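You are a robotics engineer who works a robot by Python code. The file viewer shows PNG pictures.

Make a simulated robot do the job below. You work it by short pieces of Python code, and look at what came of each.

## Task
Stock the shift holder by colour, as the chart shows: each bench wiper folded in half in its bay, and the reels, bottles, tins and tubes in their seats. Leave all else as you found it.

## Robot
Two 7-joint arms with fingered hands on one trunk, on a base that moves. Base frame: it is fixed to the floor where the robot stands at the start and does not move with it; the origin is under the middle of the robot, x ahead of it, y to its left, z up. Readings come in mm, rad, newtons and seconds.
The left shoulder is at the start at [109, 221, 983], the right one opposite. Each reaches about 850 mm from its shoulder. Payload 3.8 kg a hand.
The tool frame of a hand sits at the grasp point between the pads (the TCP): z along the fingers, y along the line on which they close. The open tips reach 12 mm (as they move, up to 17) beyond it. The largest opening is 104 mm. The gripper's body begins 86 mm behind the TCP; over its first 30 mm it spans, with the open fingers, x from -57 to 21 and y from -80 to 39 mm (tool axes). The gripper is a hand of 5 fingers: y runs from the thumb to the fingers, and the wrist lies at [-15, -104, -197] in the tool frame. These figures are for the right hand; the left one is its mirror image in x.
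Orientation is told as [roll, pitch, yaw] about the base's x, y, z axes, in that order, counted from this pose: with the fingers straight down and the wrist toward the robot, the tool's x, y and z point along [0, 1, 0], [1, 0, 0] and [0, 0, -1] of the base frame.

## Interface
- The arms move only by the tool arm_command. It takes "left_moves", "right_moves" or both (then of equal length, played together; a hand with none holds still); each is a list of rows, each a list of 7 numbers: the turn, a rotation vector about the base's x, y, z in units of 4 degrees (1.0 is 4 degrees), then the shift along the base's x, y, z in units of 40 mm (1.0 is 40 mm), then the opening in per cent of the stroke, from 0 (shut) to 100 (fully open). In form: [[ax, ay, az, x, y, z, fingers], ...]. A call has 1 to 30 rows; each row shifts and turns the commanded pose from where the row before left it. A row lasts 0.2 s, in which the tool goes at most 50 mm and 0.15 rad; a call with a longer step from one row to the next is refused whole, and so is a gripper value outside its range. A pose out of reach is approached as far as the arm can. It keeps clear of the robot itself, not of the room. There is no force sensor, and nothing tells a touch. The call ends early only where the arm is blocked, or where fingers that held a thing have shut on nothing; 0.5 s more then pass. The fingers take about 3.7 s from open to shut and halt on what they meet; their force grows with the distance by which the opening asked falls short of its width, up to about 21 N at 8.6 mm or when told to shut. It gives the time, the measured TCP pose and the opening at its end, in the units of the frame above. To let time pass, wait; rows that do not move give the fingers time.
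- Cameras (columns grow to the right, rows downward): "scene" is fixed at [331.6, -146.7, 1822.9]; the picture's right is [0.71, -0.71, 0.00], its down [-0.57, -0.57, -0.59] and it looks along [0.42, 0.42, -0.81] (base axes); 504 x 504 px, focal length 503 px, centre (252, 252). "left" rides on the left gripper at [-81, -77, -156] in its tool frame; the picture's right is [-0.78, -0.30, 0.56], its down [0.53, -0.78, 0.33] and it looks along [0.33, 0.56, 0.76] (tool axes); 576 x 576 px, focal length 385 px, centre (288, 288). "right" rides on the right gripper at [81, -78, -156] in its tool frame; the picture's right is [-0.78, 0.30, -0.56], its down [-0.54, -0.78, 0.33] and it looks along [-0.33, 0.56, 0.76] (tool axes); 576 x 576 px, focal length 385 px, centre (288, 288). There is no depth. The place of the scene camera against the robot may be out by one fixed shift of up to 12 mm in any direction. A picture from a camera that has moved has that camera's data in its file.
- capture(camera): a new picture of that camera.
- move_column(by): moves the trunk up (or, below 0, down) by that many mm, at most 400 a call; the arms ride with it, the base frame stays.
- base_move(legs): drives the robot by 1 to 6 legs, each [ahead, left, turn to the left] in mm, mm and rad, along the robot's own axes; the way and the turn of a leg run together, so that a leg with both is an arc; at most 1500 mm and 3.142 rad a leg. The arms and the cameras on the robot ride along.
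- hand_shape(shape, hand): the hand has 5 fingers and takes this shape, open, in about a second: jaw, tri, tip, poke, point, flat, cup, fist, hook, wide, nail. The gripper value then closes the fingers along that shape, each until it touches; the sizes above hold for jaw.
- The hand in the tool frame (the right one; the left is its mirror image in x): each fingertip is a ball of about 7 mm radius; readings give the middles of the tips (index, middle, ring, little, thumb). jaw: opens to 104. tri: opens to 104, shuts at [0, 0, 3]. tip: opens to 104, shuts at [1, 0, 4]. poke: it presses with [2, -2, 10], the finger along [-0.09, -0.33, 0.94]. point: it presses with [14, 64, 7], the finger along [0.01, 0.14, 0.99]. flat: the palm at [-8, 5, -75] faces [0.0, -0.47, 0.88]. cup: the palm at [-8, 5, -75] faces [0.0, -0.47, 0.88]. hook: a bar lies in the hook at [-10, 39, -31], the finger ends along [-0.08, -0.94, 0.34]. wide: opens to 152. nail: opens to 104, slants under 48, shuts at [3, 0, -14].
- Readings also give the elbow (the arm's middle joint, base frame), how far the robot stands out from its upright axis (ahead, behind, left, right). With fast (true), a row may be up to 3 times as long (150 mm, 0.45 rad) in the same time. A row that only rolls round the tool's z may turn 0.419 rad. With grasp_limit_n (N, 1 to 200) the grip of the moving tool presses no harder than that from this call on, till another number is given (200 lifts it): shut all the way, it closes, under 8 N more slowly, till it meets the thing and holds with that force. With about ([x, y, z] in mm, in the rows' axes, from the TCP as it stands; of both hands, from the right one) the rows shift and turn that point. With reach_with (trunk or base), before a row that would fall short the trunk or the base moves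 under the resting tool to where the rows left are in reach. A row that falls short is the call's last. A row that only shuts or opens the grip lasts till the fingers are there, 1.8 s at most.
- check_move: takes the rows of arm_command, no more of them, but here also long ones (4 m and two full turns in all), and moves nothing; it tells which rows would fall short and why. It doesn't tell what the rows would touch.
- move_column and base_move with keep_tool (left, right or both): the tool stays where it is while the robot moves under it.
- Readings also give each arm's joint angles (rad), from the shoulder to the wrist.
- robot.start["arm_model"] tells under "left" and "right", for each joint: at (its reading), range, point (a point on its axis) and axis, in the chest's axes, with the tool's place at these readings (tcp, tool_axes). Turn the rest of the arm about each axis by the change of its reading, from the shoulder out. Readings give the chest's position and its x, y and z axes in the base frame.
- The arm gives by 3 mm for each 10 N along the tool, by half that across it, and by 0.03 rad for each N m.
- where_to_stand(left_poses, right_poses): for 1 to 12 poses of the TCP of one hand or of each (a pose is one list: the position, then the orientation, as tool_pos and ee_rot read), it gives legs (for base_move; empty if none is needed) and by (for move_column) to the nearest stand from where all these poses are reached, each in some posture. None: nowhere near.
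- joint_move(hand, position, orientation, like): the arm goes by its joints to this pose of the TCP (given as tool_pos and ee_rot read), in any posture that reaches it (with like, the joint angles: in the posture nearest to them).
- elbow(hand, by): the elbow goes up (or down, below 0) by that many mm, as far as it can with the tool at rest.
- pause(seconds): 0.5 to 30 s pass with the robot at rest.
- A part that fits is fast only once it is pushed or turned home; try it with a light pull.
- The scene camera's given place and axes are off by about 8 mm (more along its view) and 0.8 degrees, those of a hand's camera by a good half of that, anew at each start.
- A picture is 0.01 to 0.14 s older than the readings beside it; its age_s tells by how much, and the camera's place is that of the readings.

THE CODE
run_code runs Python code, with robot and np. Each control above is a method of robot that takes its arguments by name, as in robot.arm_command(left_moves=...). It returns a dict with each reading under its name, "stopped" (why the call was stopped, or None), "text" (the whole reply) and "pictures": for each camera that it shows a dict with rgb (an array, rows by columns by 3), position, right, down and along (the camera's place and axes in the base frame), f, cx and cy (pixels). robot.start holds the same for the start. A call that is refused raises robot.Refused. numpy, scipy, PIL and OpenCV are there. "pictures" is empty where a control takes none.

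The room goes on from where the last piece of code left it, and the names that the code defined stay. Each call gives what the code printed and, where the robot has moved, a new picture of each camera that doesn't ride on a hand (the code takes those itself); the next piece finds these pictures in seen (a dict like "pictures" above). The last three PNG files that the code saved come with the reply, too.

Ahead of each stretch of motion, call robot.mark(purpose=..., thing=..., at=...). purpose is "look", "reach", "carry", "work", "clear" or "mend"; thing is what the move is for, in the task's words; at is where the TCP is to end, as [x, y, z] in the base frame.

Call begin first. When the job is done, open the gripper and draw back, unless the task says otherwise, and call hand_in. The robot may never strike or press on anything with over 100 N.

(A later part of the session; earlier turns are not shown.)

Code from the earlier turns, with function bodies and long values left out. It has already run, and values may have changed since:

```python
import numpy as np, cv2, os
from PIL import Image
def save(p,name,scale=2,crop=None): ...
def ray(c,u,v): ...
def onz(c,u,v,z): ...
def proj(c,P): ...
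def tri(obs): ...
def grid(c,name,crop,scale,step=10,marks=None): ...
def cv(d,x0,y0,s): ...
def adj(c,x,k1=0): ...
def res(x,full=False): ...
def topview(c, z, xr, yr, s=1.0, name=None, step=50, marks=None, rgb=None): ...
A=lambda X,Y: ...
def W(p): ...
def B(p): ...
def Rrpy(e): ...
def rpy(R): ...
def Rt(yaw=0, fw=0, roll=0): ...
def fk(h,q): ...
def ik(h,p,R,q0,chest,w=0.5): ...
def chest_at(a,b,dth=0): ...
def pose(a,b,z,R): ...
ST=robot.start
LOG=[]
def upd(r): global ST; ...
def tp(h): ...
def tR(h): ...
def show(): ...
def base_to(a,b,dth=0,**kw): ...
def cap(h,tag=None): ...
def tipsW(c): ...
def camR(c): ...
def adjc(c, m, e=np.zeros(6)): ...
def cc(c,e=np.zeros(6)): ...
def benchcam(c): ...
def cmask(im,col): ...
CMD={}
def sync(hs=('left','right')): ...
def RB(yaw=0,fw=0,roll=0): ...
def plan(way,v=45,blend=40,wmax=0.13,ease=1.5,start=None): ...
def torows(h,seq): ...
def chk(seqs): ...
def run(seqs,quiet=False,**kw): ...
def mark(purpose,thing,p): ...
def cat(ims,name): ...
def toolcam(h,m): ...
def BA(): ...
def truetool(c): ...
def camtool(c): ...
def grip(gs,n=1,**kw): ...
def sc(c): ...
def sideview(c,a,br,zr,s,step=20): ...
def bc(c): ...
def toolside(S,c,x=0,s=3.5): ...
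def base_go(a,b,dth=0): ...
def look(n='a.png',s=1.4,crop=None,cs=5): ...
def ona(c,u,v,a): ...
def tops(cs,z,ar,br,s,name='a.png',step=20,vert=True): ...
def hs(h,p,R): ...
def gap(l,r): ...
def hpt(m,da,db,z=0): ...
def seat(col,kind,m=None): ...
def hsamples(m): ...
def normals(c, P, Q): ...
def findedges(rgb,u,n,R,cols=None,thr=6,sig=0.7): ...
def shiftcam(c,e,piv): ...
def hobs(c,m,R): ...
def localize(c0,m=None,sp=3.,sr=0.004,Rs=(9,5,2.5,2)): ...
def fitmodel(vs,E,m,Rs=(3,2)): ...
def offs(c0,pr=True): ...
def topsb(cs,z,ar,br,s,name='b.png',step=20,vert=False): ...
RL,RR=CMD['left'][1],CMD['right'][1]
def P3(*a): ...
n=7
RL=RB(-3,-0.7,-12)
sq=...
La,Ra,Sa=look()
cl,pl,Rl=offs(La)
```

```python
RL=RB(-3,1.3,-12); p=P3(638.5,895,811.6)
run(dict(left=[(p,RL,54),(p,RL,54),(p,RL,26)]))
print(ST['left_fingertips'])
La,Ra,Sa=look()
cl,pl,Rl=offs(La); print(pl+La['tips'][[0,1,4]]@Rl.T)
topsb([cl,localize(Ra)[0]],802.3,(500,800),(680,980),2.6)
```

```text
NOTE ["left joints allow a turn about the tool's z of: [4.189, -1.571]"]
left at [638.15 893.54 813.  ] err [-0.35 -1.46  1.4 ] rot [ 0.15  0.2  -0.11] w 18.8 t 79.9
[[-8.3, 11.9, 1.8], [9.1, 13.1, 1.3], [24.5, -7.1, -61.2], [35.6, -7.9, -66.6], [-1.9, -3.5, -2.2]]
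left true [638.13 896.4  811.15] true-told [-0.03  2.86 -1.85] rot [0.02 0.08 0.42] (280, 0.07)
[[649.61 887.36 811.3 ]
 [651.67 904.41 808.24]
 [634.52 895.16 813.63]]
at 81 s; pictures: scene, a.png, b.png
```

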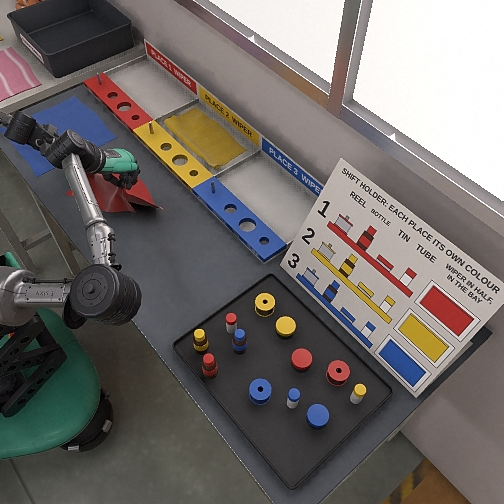

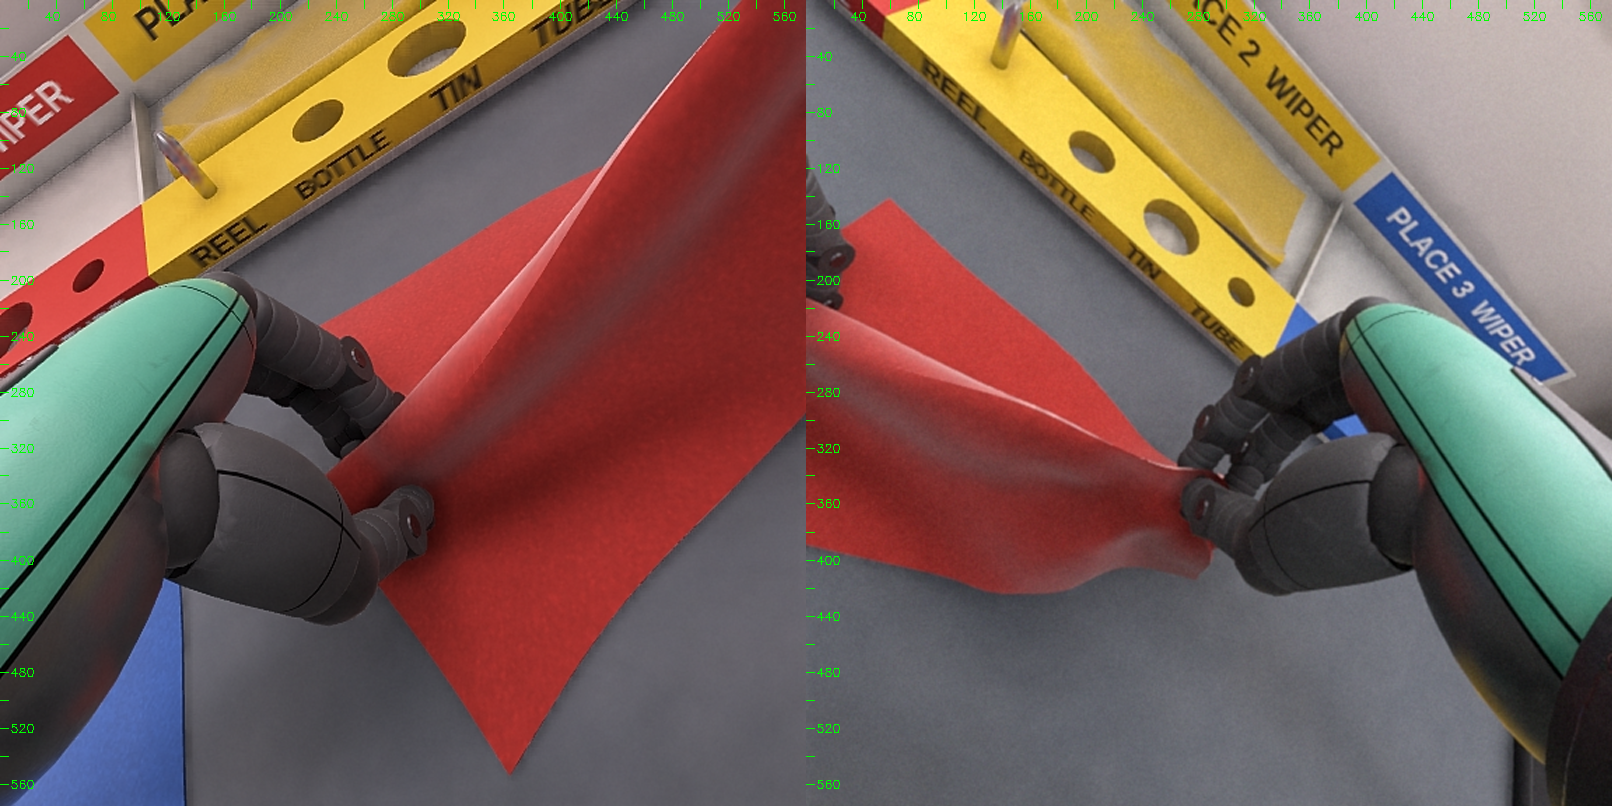

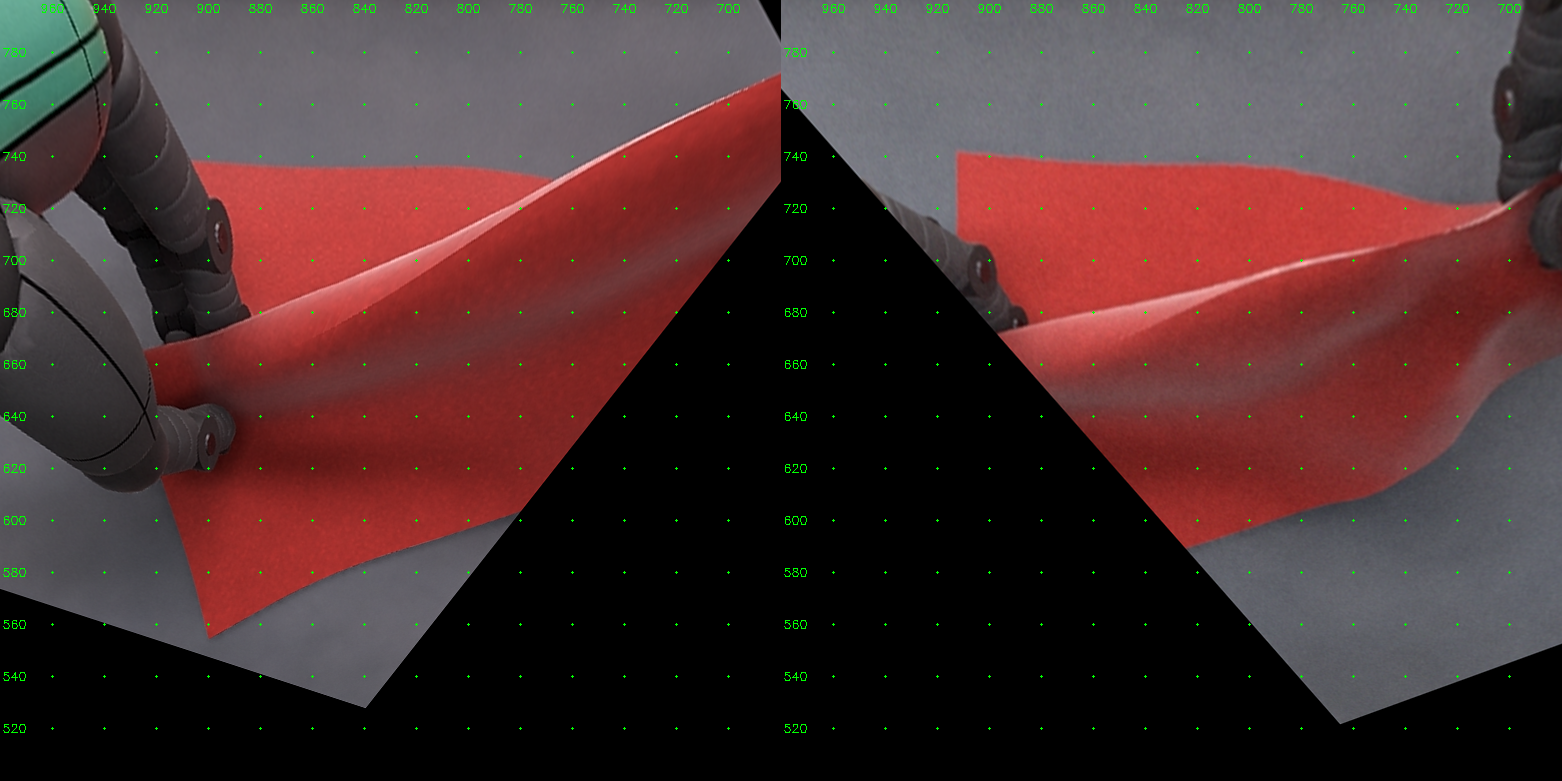

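```python
mark('mend','red wiper',[672,722,822])
run(dict(left=[(CMD['left'][0]+[0,0,0.8],RL,0)]),quiet=True); print(ST['left_fingertips'],ST['left_width'])
sq=plan(dict(left=[([641,903,865],RB(-3,0,-2),0),([648,898,905],RB(-4,0,6),0)],right=[([655,722,868],RB(6,0,6),0),([668,724,822],RB(5,1,12),0)]),v=[13,11],blend=20)
print(min(gap(a,b)[0] for a,b in zip(sq['left'],sq['right'])), max(np.linalg.norm(a[0]-b[0]+[0,5,0]) for a,b in zip(sq['left'],sq['right'])))
run(sq)
for h in('left','right'): print(ST[h+'_fingertips'])
La,Ra,Sa=look()
topsb([localize(La)[0],localize(Ra)[0]],802.3,(500,800),(680,980),2.6)
topsb([bc(Sa)],802.3,(500,800),(680,980),2.6,'c.png')
```

```text
NOTE ["left joints allow a turn about the tool's z of: [4.189, -1.571]"]
[[-9.3, 21.6, 3.5], [8.4, 20.0, 4.1], [25.1, -7.6, -54.7], [35.7, -7.9, -62.4], [0.7, -21.2, 2.7]] 27.9
19.0 198.31792657246092
NOTE ["left joints allow a turn about the tool's z of: [3.84, -2.269]", "right joints allow a turn about the tool's z of: [5.411, -0.698]"]
left at [647.91 896.37 905.9 ] err [-0.09 -1.63  0.9 ] rot [-0.08  0.24  0.03] w 29.1 t 88.8
right at [668.28 722.84 822.6 ] err [ 0.28 -1.16  0.6 ] rot [-0.09  0.08  0.25] w 5.9 t 88.8
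[[-9.3, 21.6, 3.5], [8.9, 21.4, 3.0], [25.1, -7.6, -54.7], [35.7, -7.9, -62.4], [0.7, -21.2, 2.7]]
[[8.0, 10.6, 3.1], [-10.8, 7.0, 2.8], [-24.4, -4.6, -66.4], [-37.4, -5.2, -71.2], [2.0, -1.2, 0.0]]
at 90 s; pictures: scene, a.png, b.png, c.png
```

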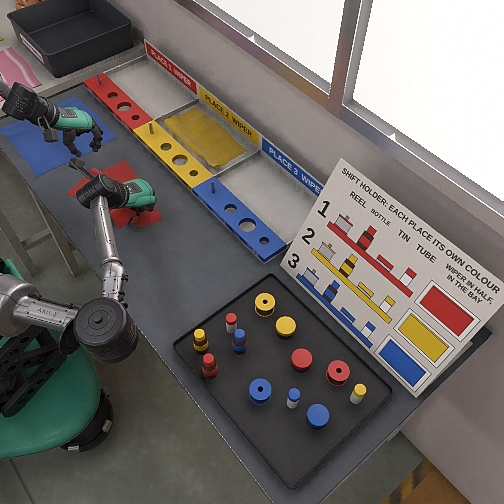

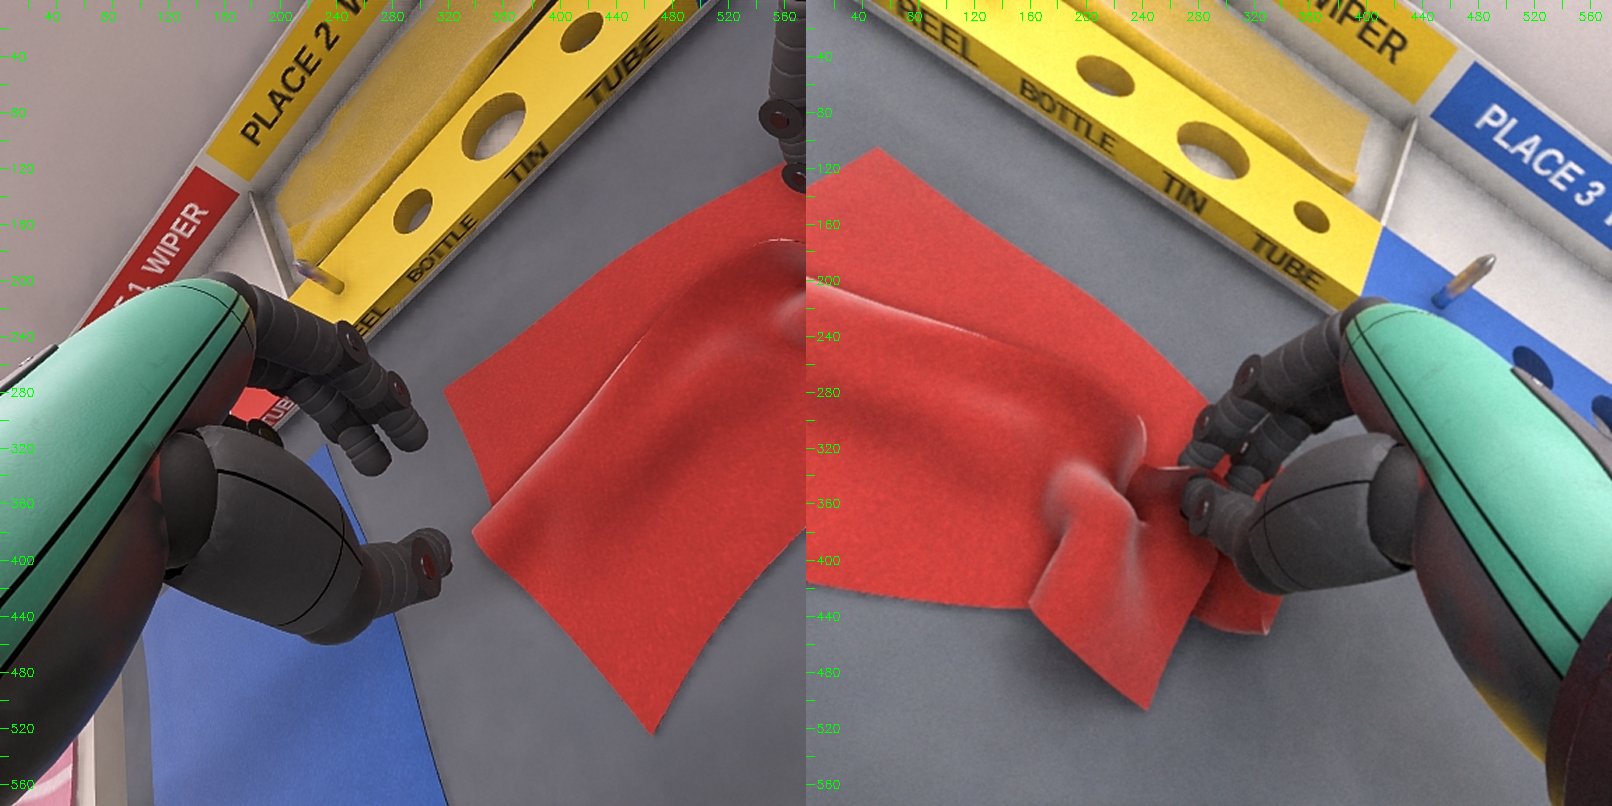

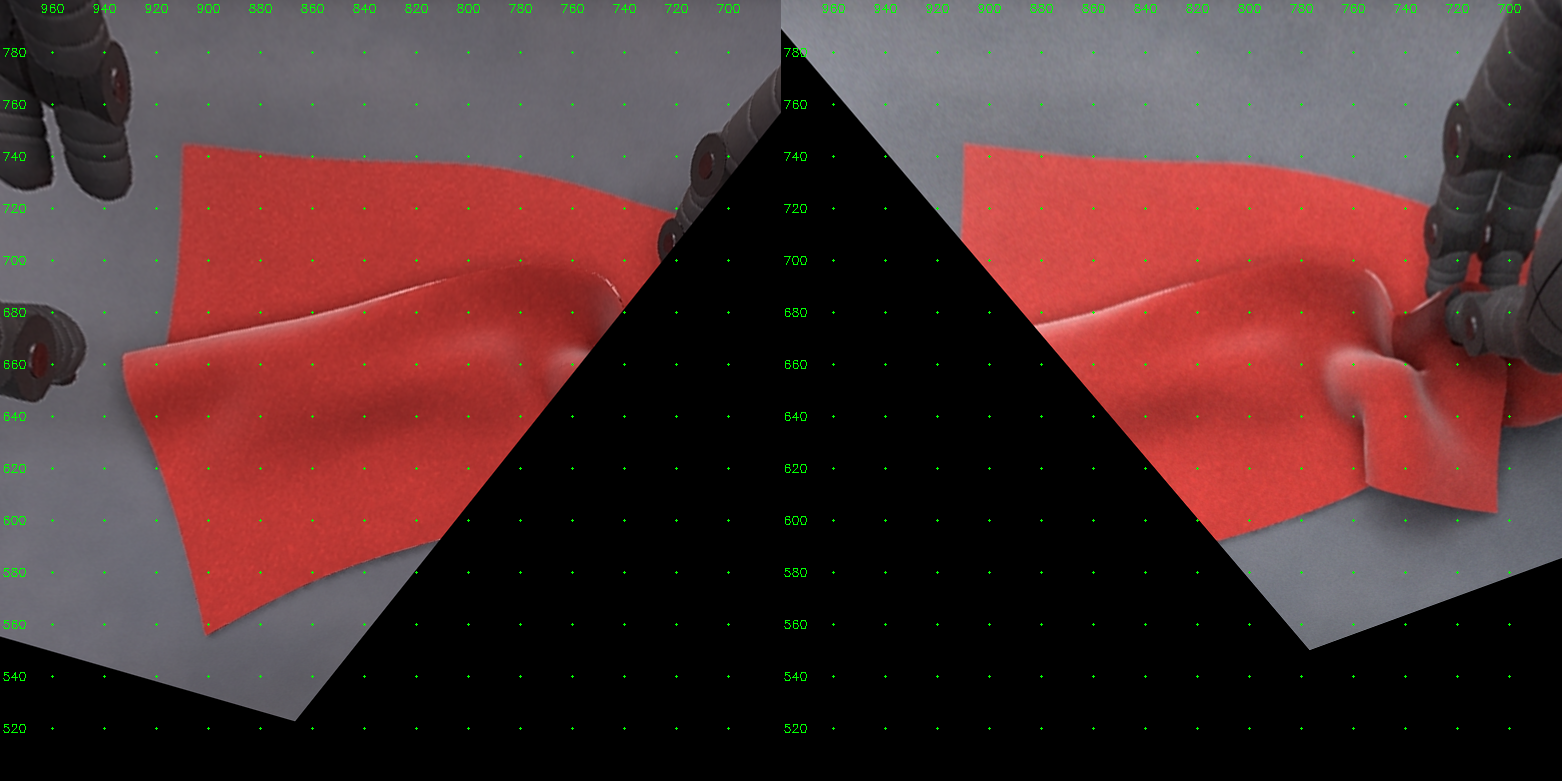

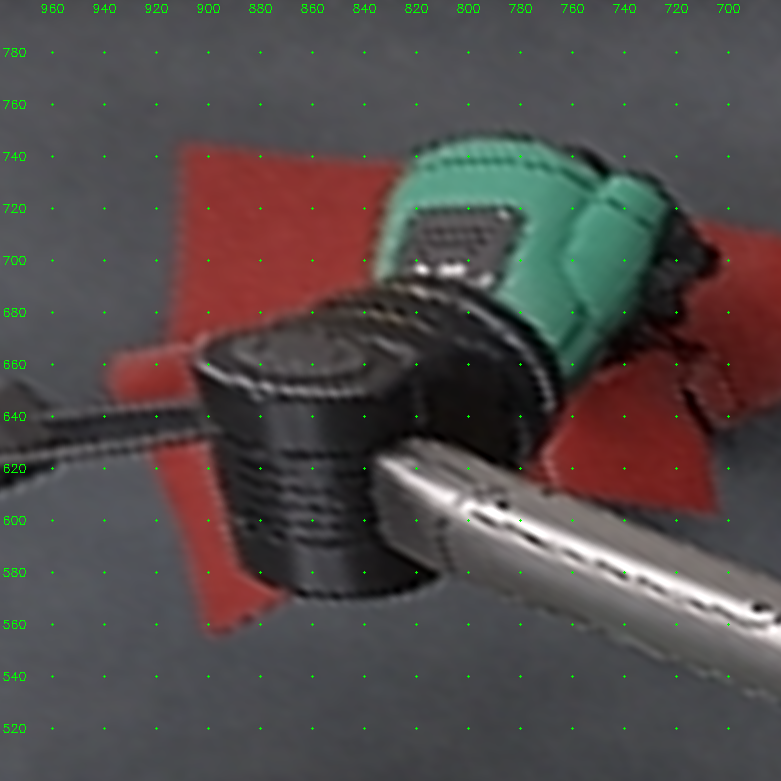

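```python
print([(l['time'],l['left_width']) for l in LOG[-5:]])
mark('mend','red wiper',[652,726,910])
RL=RB(-3,1.3,-12)
sq=plan(dict(left=[([650,903,890],RB(-3,0.6,-6),46),([652,898,858],RL,46)],right=[([656,716,865],RB(6,0,6),0),([650,724,912],RB(7),0)]),v=[13,13],blend=20)
print(min(gap(a,b)[0] for a,b in zip(sq['left'],sq['right'])))
sq['left']=[(p,R,46) for p,R,g in sq['left']]
run(sq)
for h in('left','right'): print(ST[h+'_fingertips'])
La,Ra,Sa=look()
topsb([localize(La)[0],localize(Ra)[0]],802.3,(500,800),(680,980),2.6)
```

```text
[(76.3, 54.9), (78.1, 55.1), (79.9, 18.8), (86.0, 27.9), (88.8, 29.1)]
32.9
NOTE ["left joints allow a turn about the tool's z of: [4.014, -1.745]", "right joints allow a turn about the tool's z of: [4.538, -0.698]"]
left at [651.71 896.56 859.2 ] err [-0.29 -1.44  1.2 ] rot [ 0.2   0.09 -0.05] w 48.1 t 92.4
right at [650.27 722.98 912.8 ] err [ 0.27 -1.02  0.8 ] rot [ 0.16  0.13 -0.03] w 5.9 t 92.4
[[-8.5, 31.4, 4.1], [8.3, 31.2, 3.6], [25.1, -7.6, -54.7], [35.7, -7.9, -62.4], [0.3, -32.0, 2.4]]
[[8.0, 10.6, 3.1], [-10.8, 7.0, 2.8], [-24.4, -4.6, -66.4], [-37.4, -5.2, -71.2], [2.0, -1.2, 0.0]]
at 93 s; pictures: scene, a.png, b.png
```

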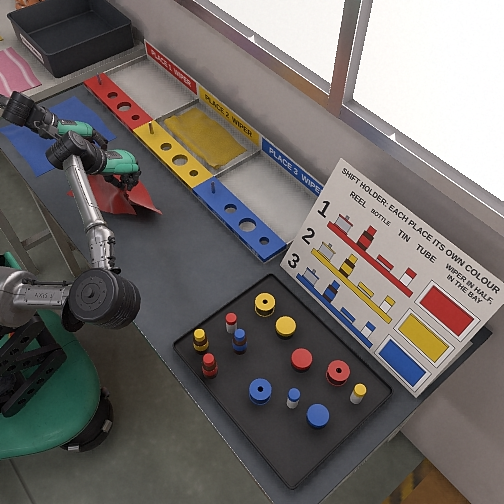

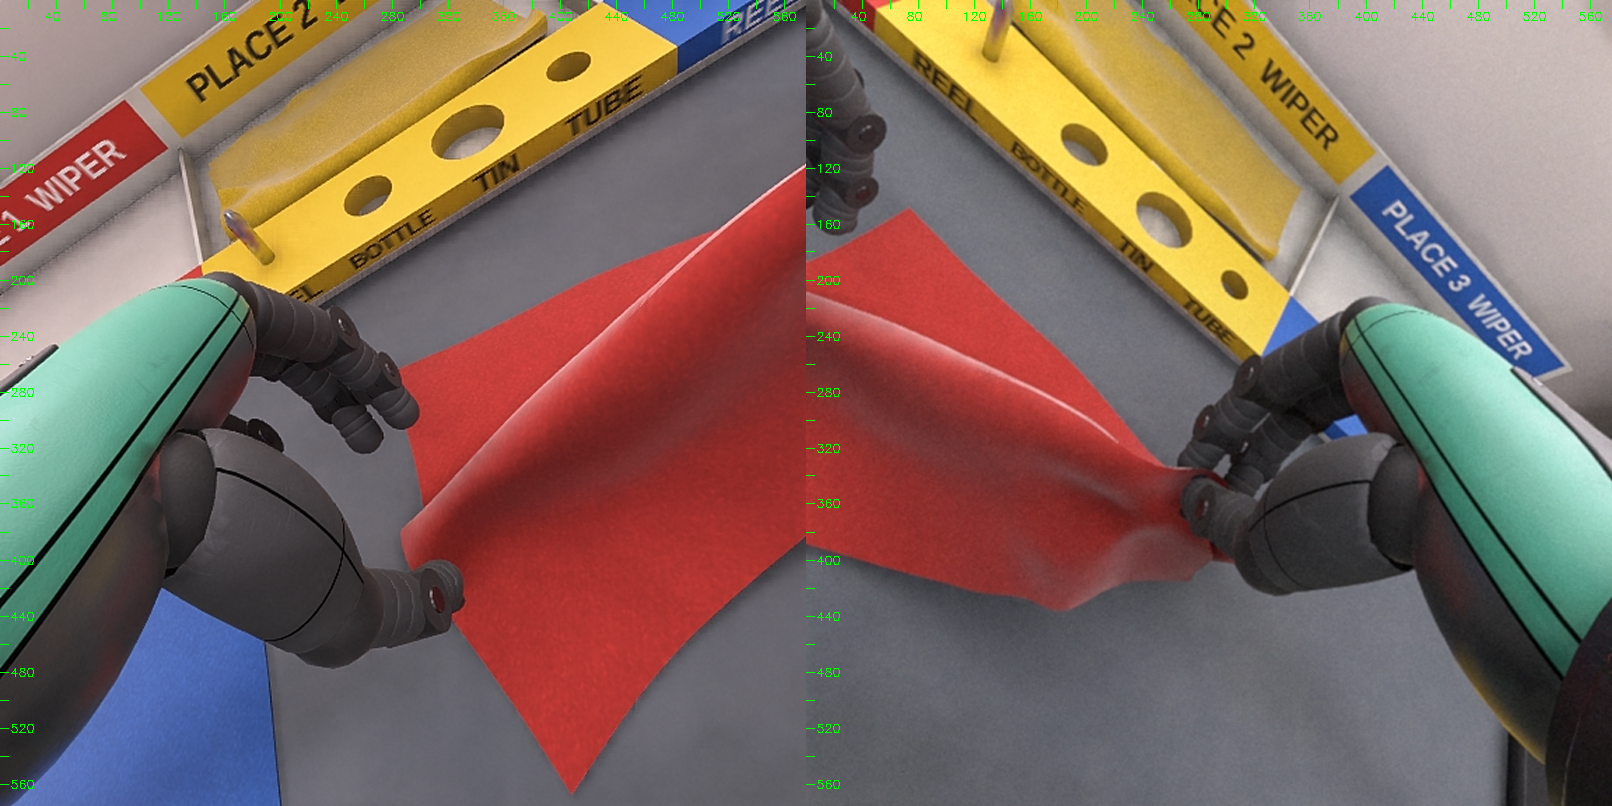

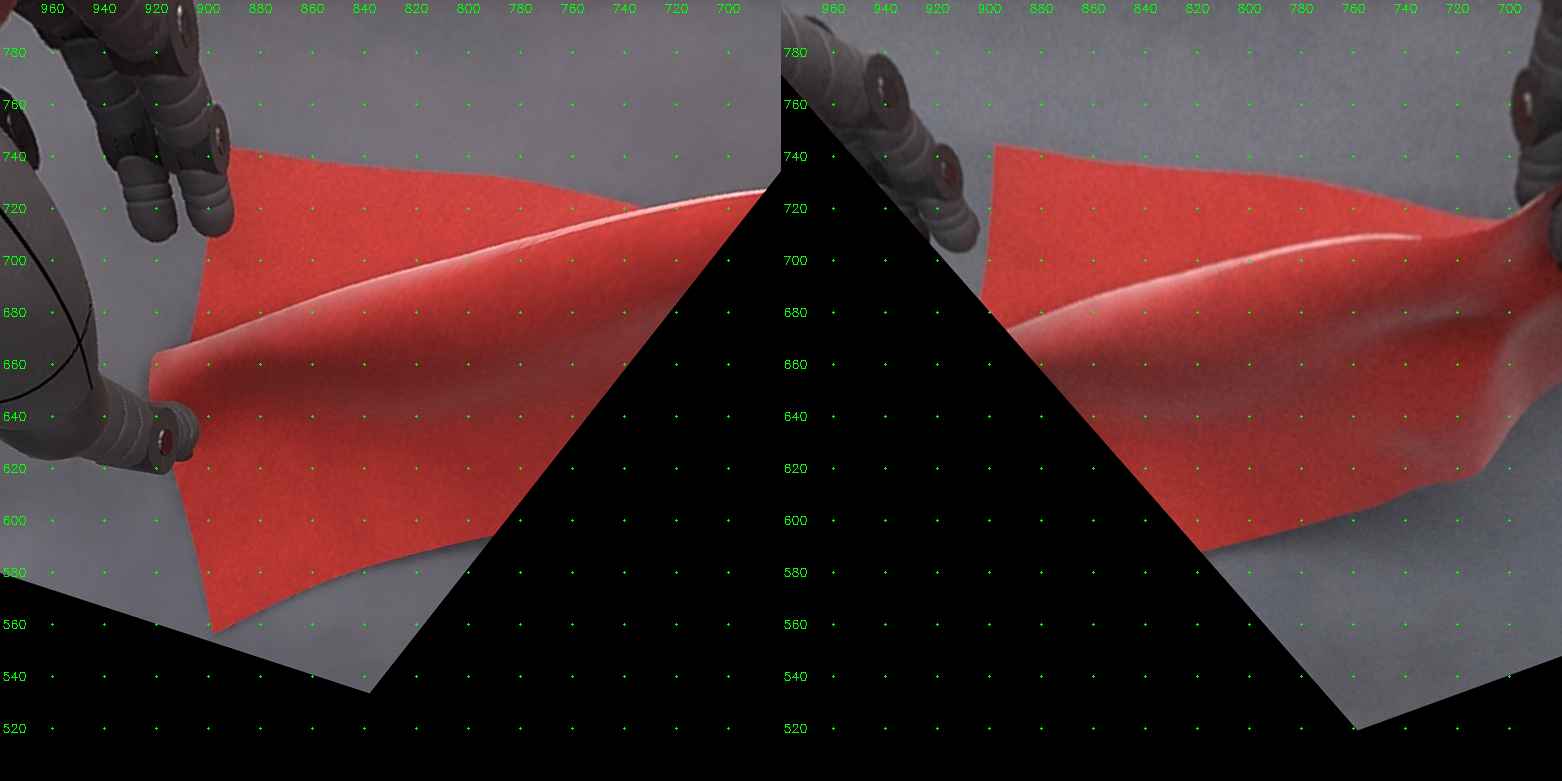

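```python
mark('mend','red wiper',[653,883,813])
sq=plan(dict(left=[([653,884,835],RL,42),([653,883,813],None,42)]),v=[12,8],blend=[8,1])
run(sq); print(ST['left_fingertips'])
grip(dict(left=0),n=2); print(ST['left_fingertips'])
La,Ra,Sa=look()
cl,pl,Rl=offs(La); print(pl+La['tips'][[0,1,4]]@Rl.T)
topsb([cl,localize(Ra)[0]],802.3,(500,800),(680,980),2.6)
```

```text
NOTE ["left joints allow a turn about the tool's z of: [4.189, -2.443]"]
left at [652.54 881.87 814.7 ] err [-0.46 -1.13  1.7 ] rot [ 0.2   0.09 -0.05] w 43.7 t 94.2
[[-8.7, 28.9, 3.5], [9.4, 29.3, 3.4], [25.8, -6.6, -56.3], [35.7, -7.9, -62.4], [0.5, -30.0, 2.9]]
NOTE ["left joints allow a turn about the tool's z of: [4.189, -2.443]"]
left at [651.85 881.69 814.8 ] err [-1.15 -1.31  1.8 ] rot [ 0.21  0.2  -0.05] w 0.0 t 97.1
[[-11.1, 2.1, 3.3], [9.6, 1.6, 2.7], [25.1, -7.0, -61.8], [36.4, -8.0, -68.0], [-0.5, -8.6, 3.5]]
left true [651.77 884.43 813.54] true-told [-0.09  2.74 -1.26] rot [-0.01  0.04  0.32] (276, 0.07)
[[653.33 872.81 812.62]
 [653.87 893.19 808.96]
 [643.18 883.64 810.06]]
at 97 s; pictures: scene, a.png, b.png
```

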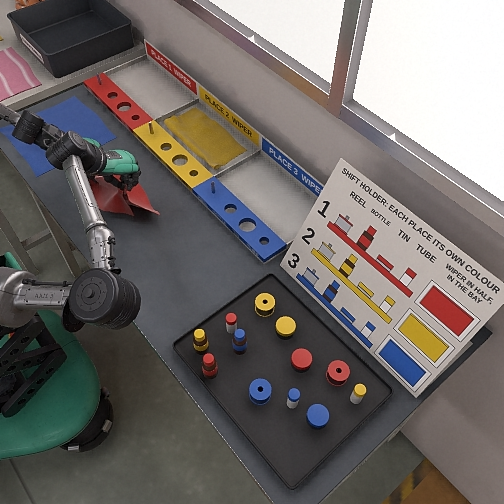

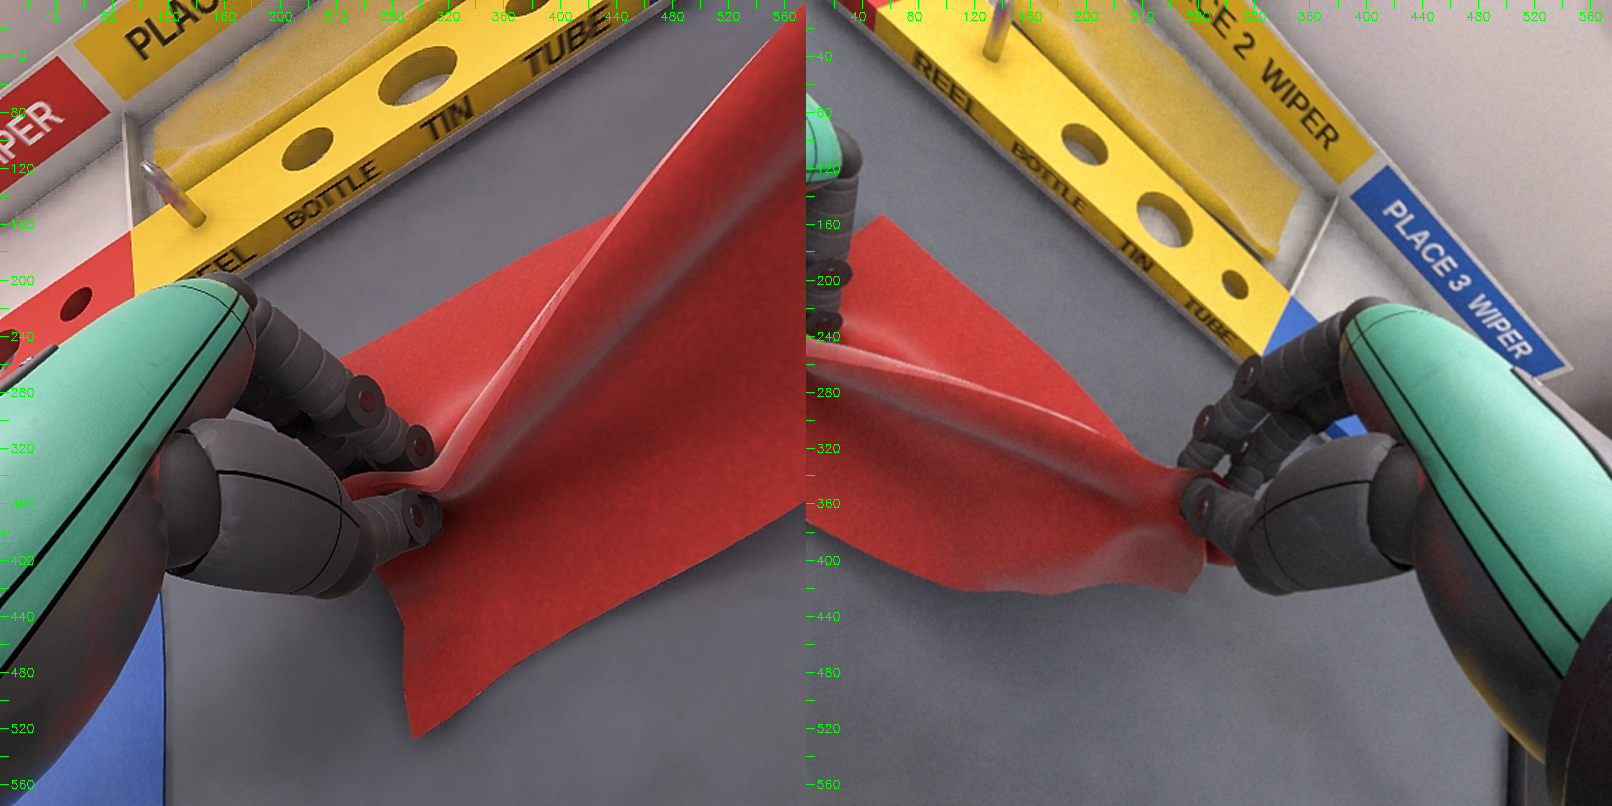

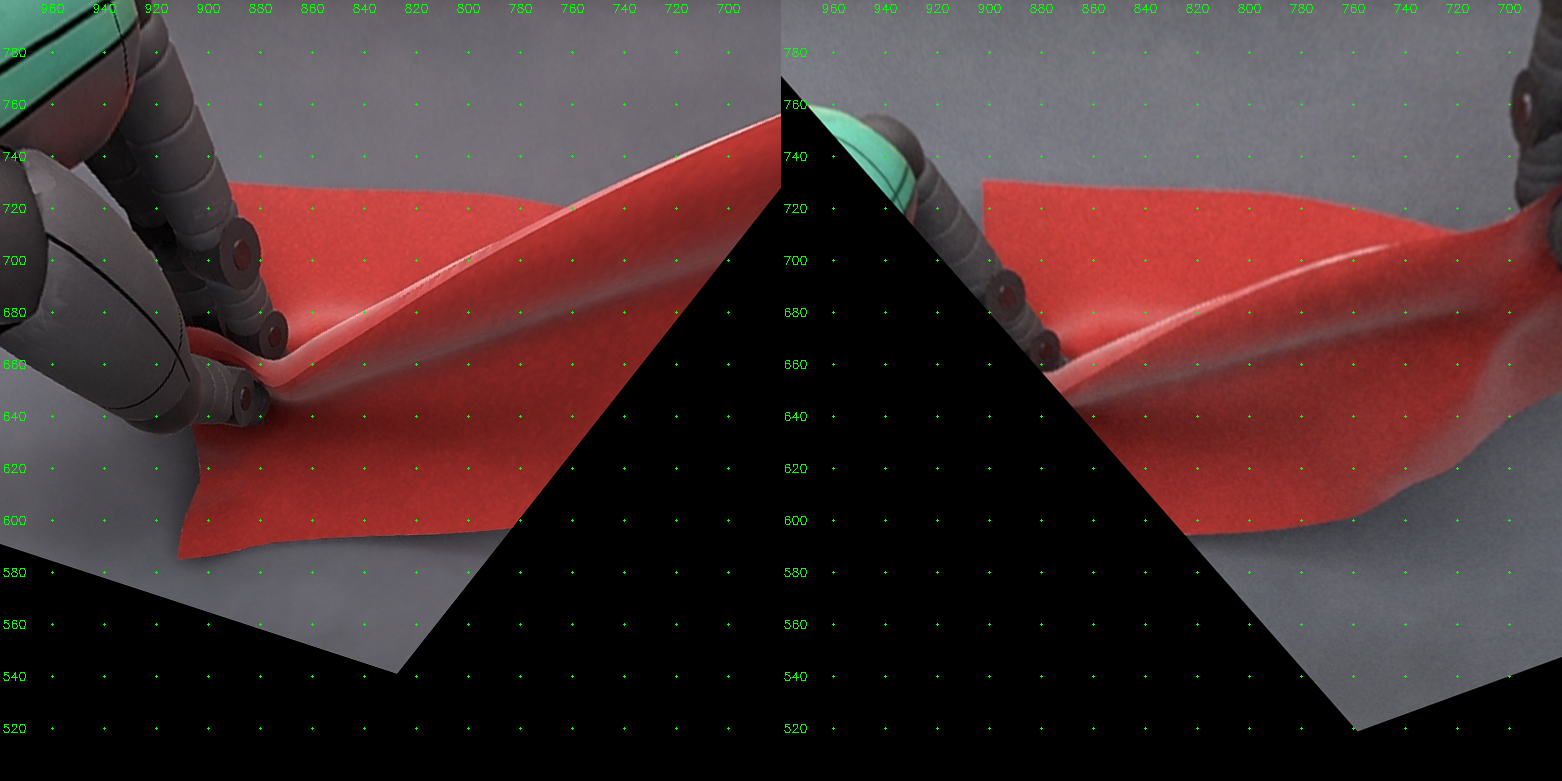

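```python
def gam(a,g=0.75): return (255*(a/255.)**g).astype('u1')
def chan(a):
    f=a.astype(float); y=f[...,0]*0.5+f[...,1]*1.0+f[...,2]*0.5; y=np.clip((y-60)/(260-60),0,1)**0.9*255; return np.repeat(y[...,None],3,2).astype('u1')
cat([grid(La,'a.png',(220,230,420,430),4,20),grid(Ra,'a.png',(0,120,200,320),4,20)],'a.png')
a=np.array(Image.open('a.png')); Image.fromarray(np.vstack([a,chan(a)])).save('a.png')
grid(Sa,'c.png',(50,140,190,240),10);
```

```text
at 97 s; pictures: a.png, c.png
```

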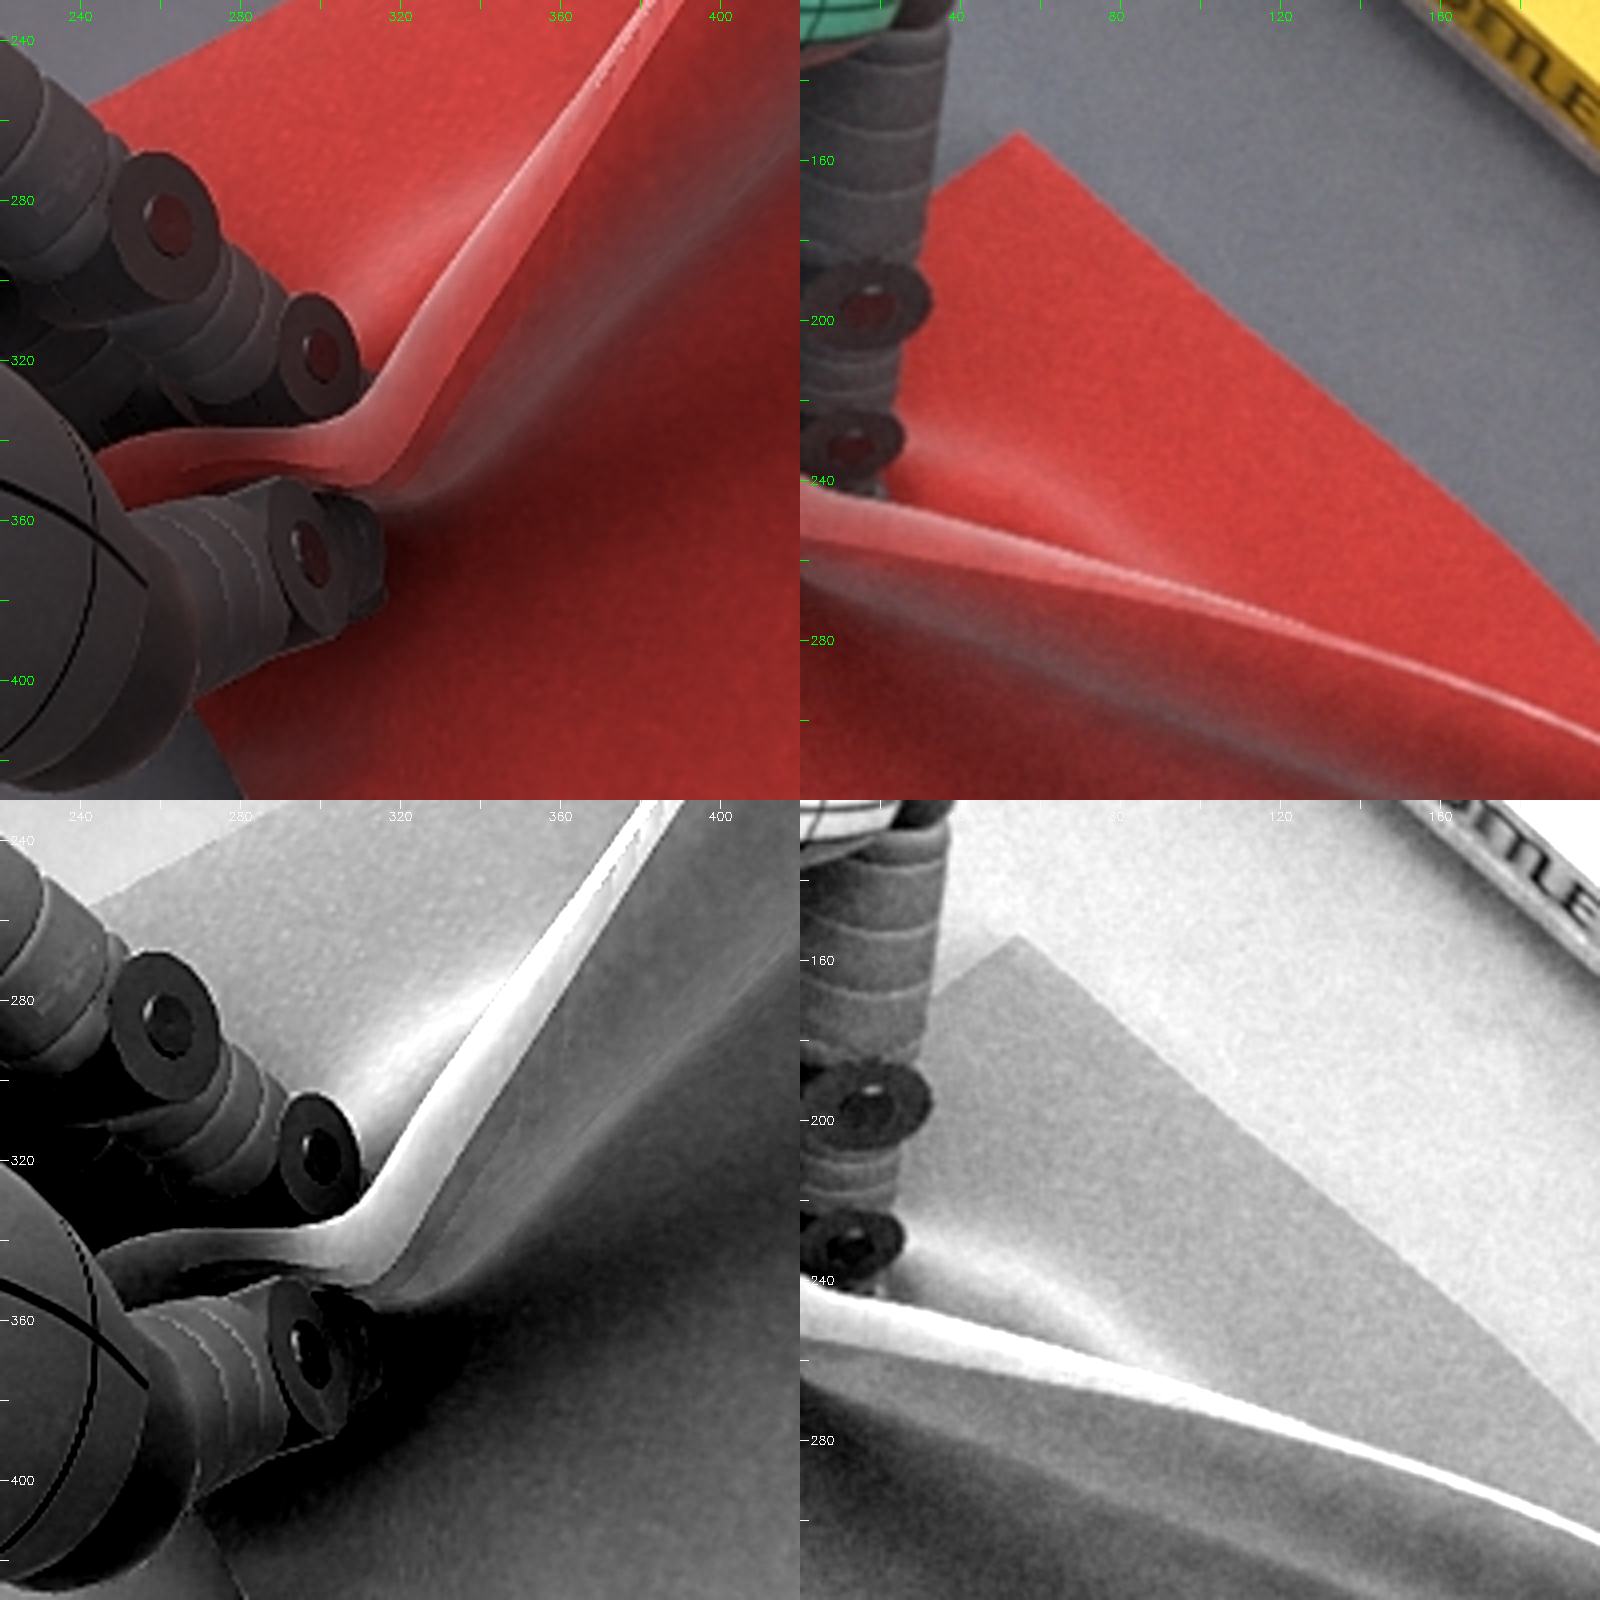

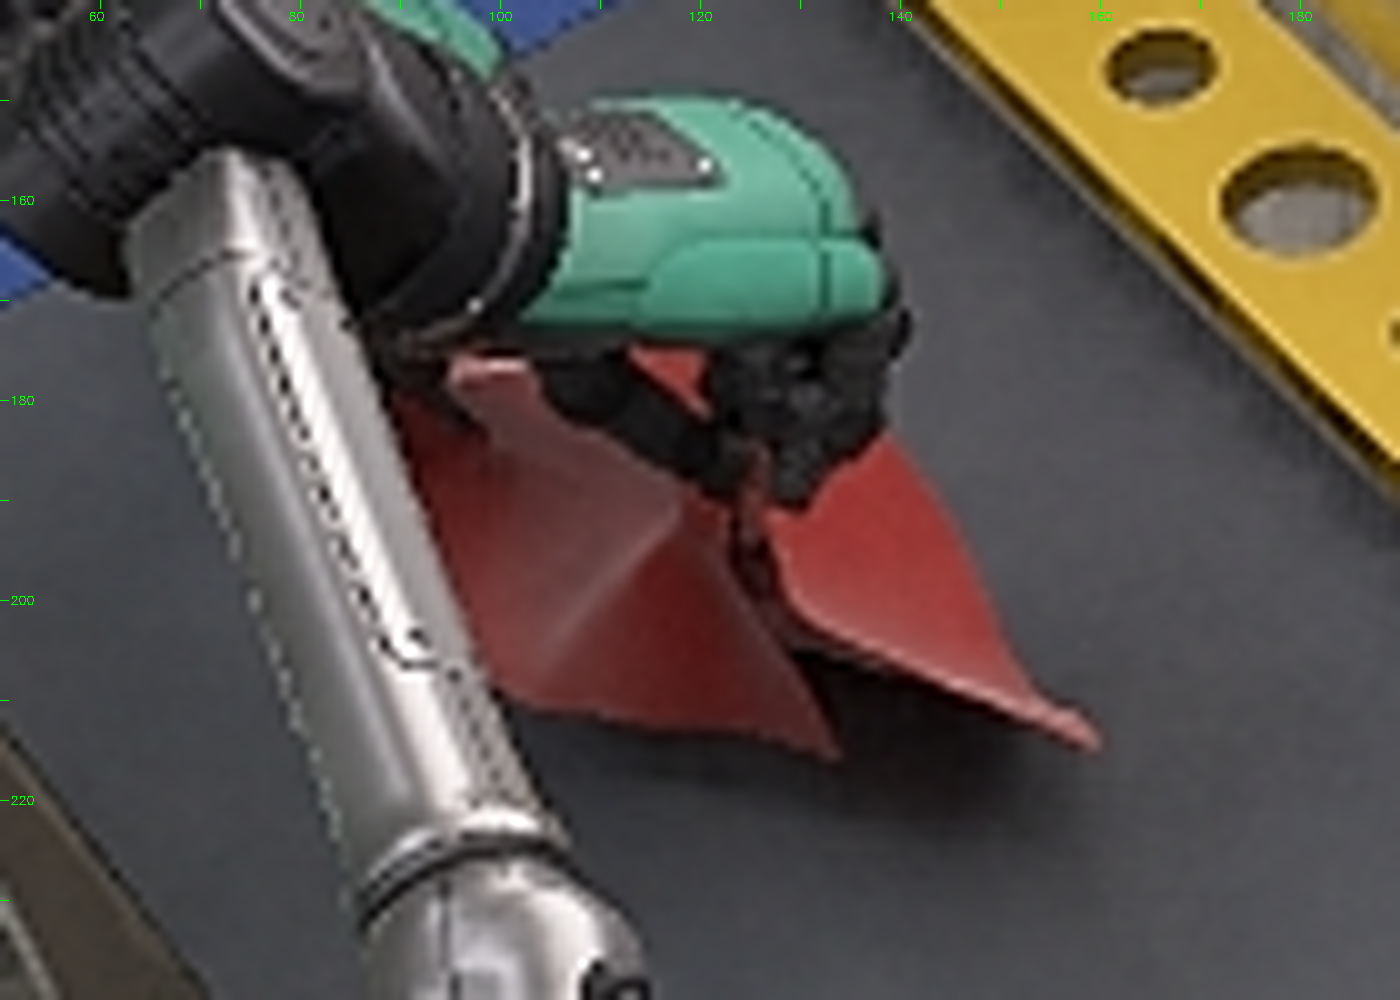

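```python
mark('mend','red wiper',[655,729,826])
sq=plan(dict(left=[([648,904,866],RB(-3,0,-2),0),([648,899,907],RB(-4,0,6),0)],right=[([652,719,868],RB(6,0,6),0),([655,729,826],RB(5,1,12),0)]),v=[13,11],blend=20)
print(min(gap(a,b)[0] for a,b in zip(sq['left'],sq['right'])), [np.linalg.norm(a[0]-b[0]+[0,5,0]).round() for a,b in zip(sq['left'],sq['right'])])
h1={h:s[:5] for h,s in sq.items()};h2={h:s[5:] for h,s in sq.items()}
run(sq)
for h in('left','right'): print(ST[h+'_fingertips'])
La,Ra,Sa=look()
topsb([localize(La)[0],localize(Ra)[0]],802.3,(500,800),(680,980),2.6)
grid(Sa,'c.png',(40,130,190,250),10);
```

```text
19.2 [np.float64(190.0), np.float64(186.0), np.float64(184.0), np.float64(185.0), np.float64(186.0), np.float64(186.0), np.float64(187.0), np.float64(188.0), np.float64(191.0), np.float64(193.0)]
NOTE ["left joints allow a turn about the tool's z of: [3.84, -2.269]", "right joints allow a turn about the tool's z of: [5.411, -0.698]"]
left at [647.15 896.99 907.4 ] err [-0.85 -2.01  0.4 ] rot [ 0.07 -0.12  0.03] w 0.0 t 99.8
right at [655.47 729.05 827.  ] err [0.47 0.05 1.  ] rot [ 0.33 -0.06 -0.09] w 5.7 t 99.8
[[-12.4, 2.0, 4.4], [9.6, 1.6, 2.7], [24.5, -4.2, -65.4], [37.2, -4.7, -70.4], [-2.0, -7.5, 2.5]]
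[[8.0, 10.6, 3.1], [-11.2, 7.3, 3.3], [-24.4, -4.6, -66.4], [-37.4, -5.2, -71.2], [2.0, -1.2, 0.0]]
at 100 s; pictures: scene, a.png, b.png, c.png
```

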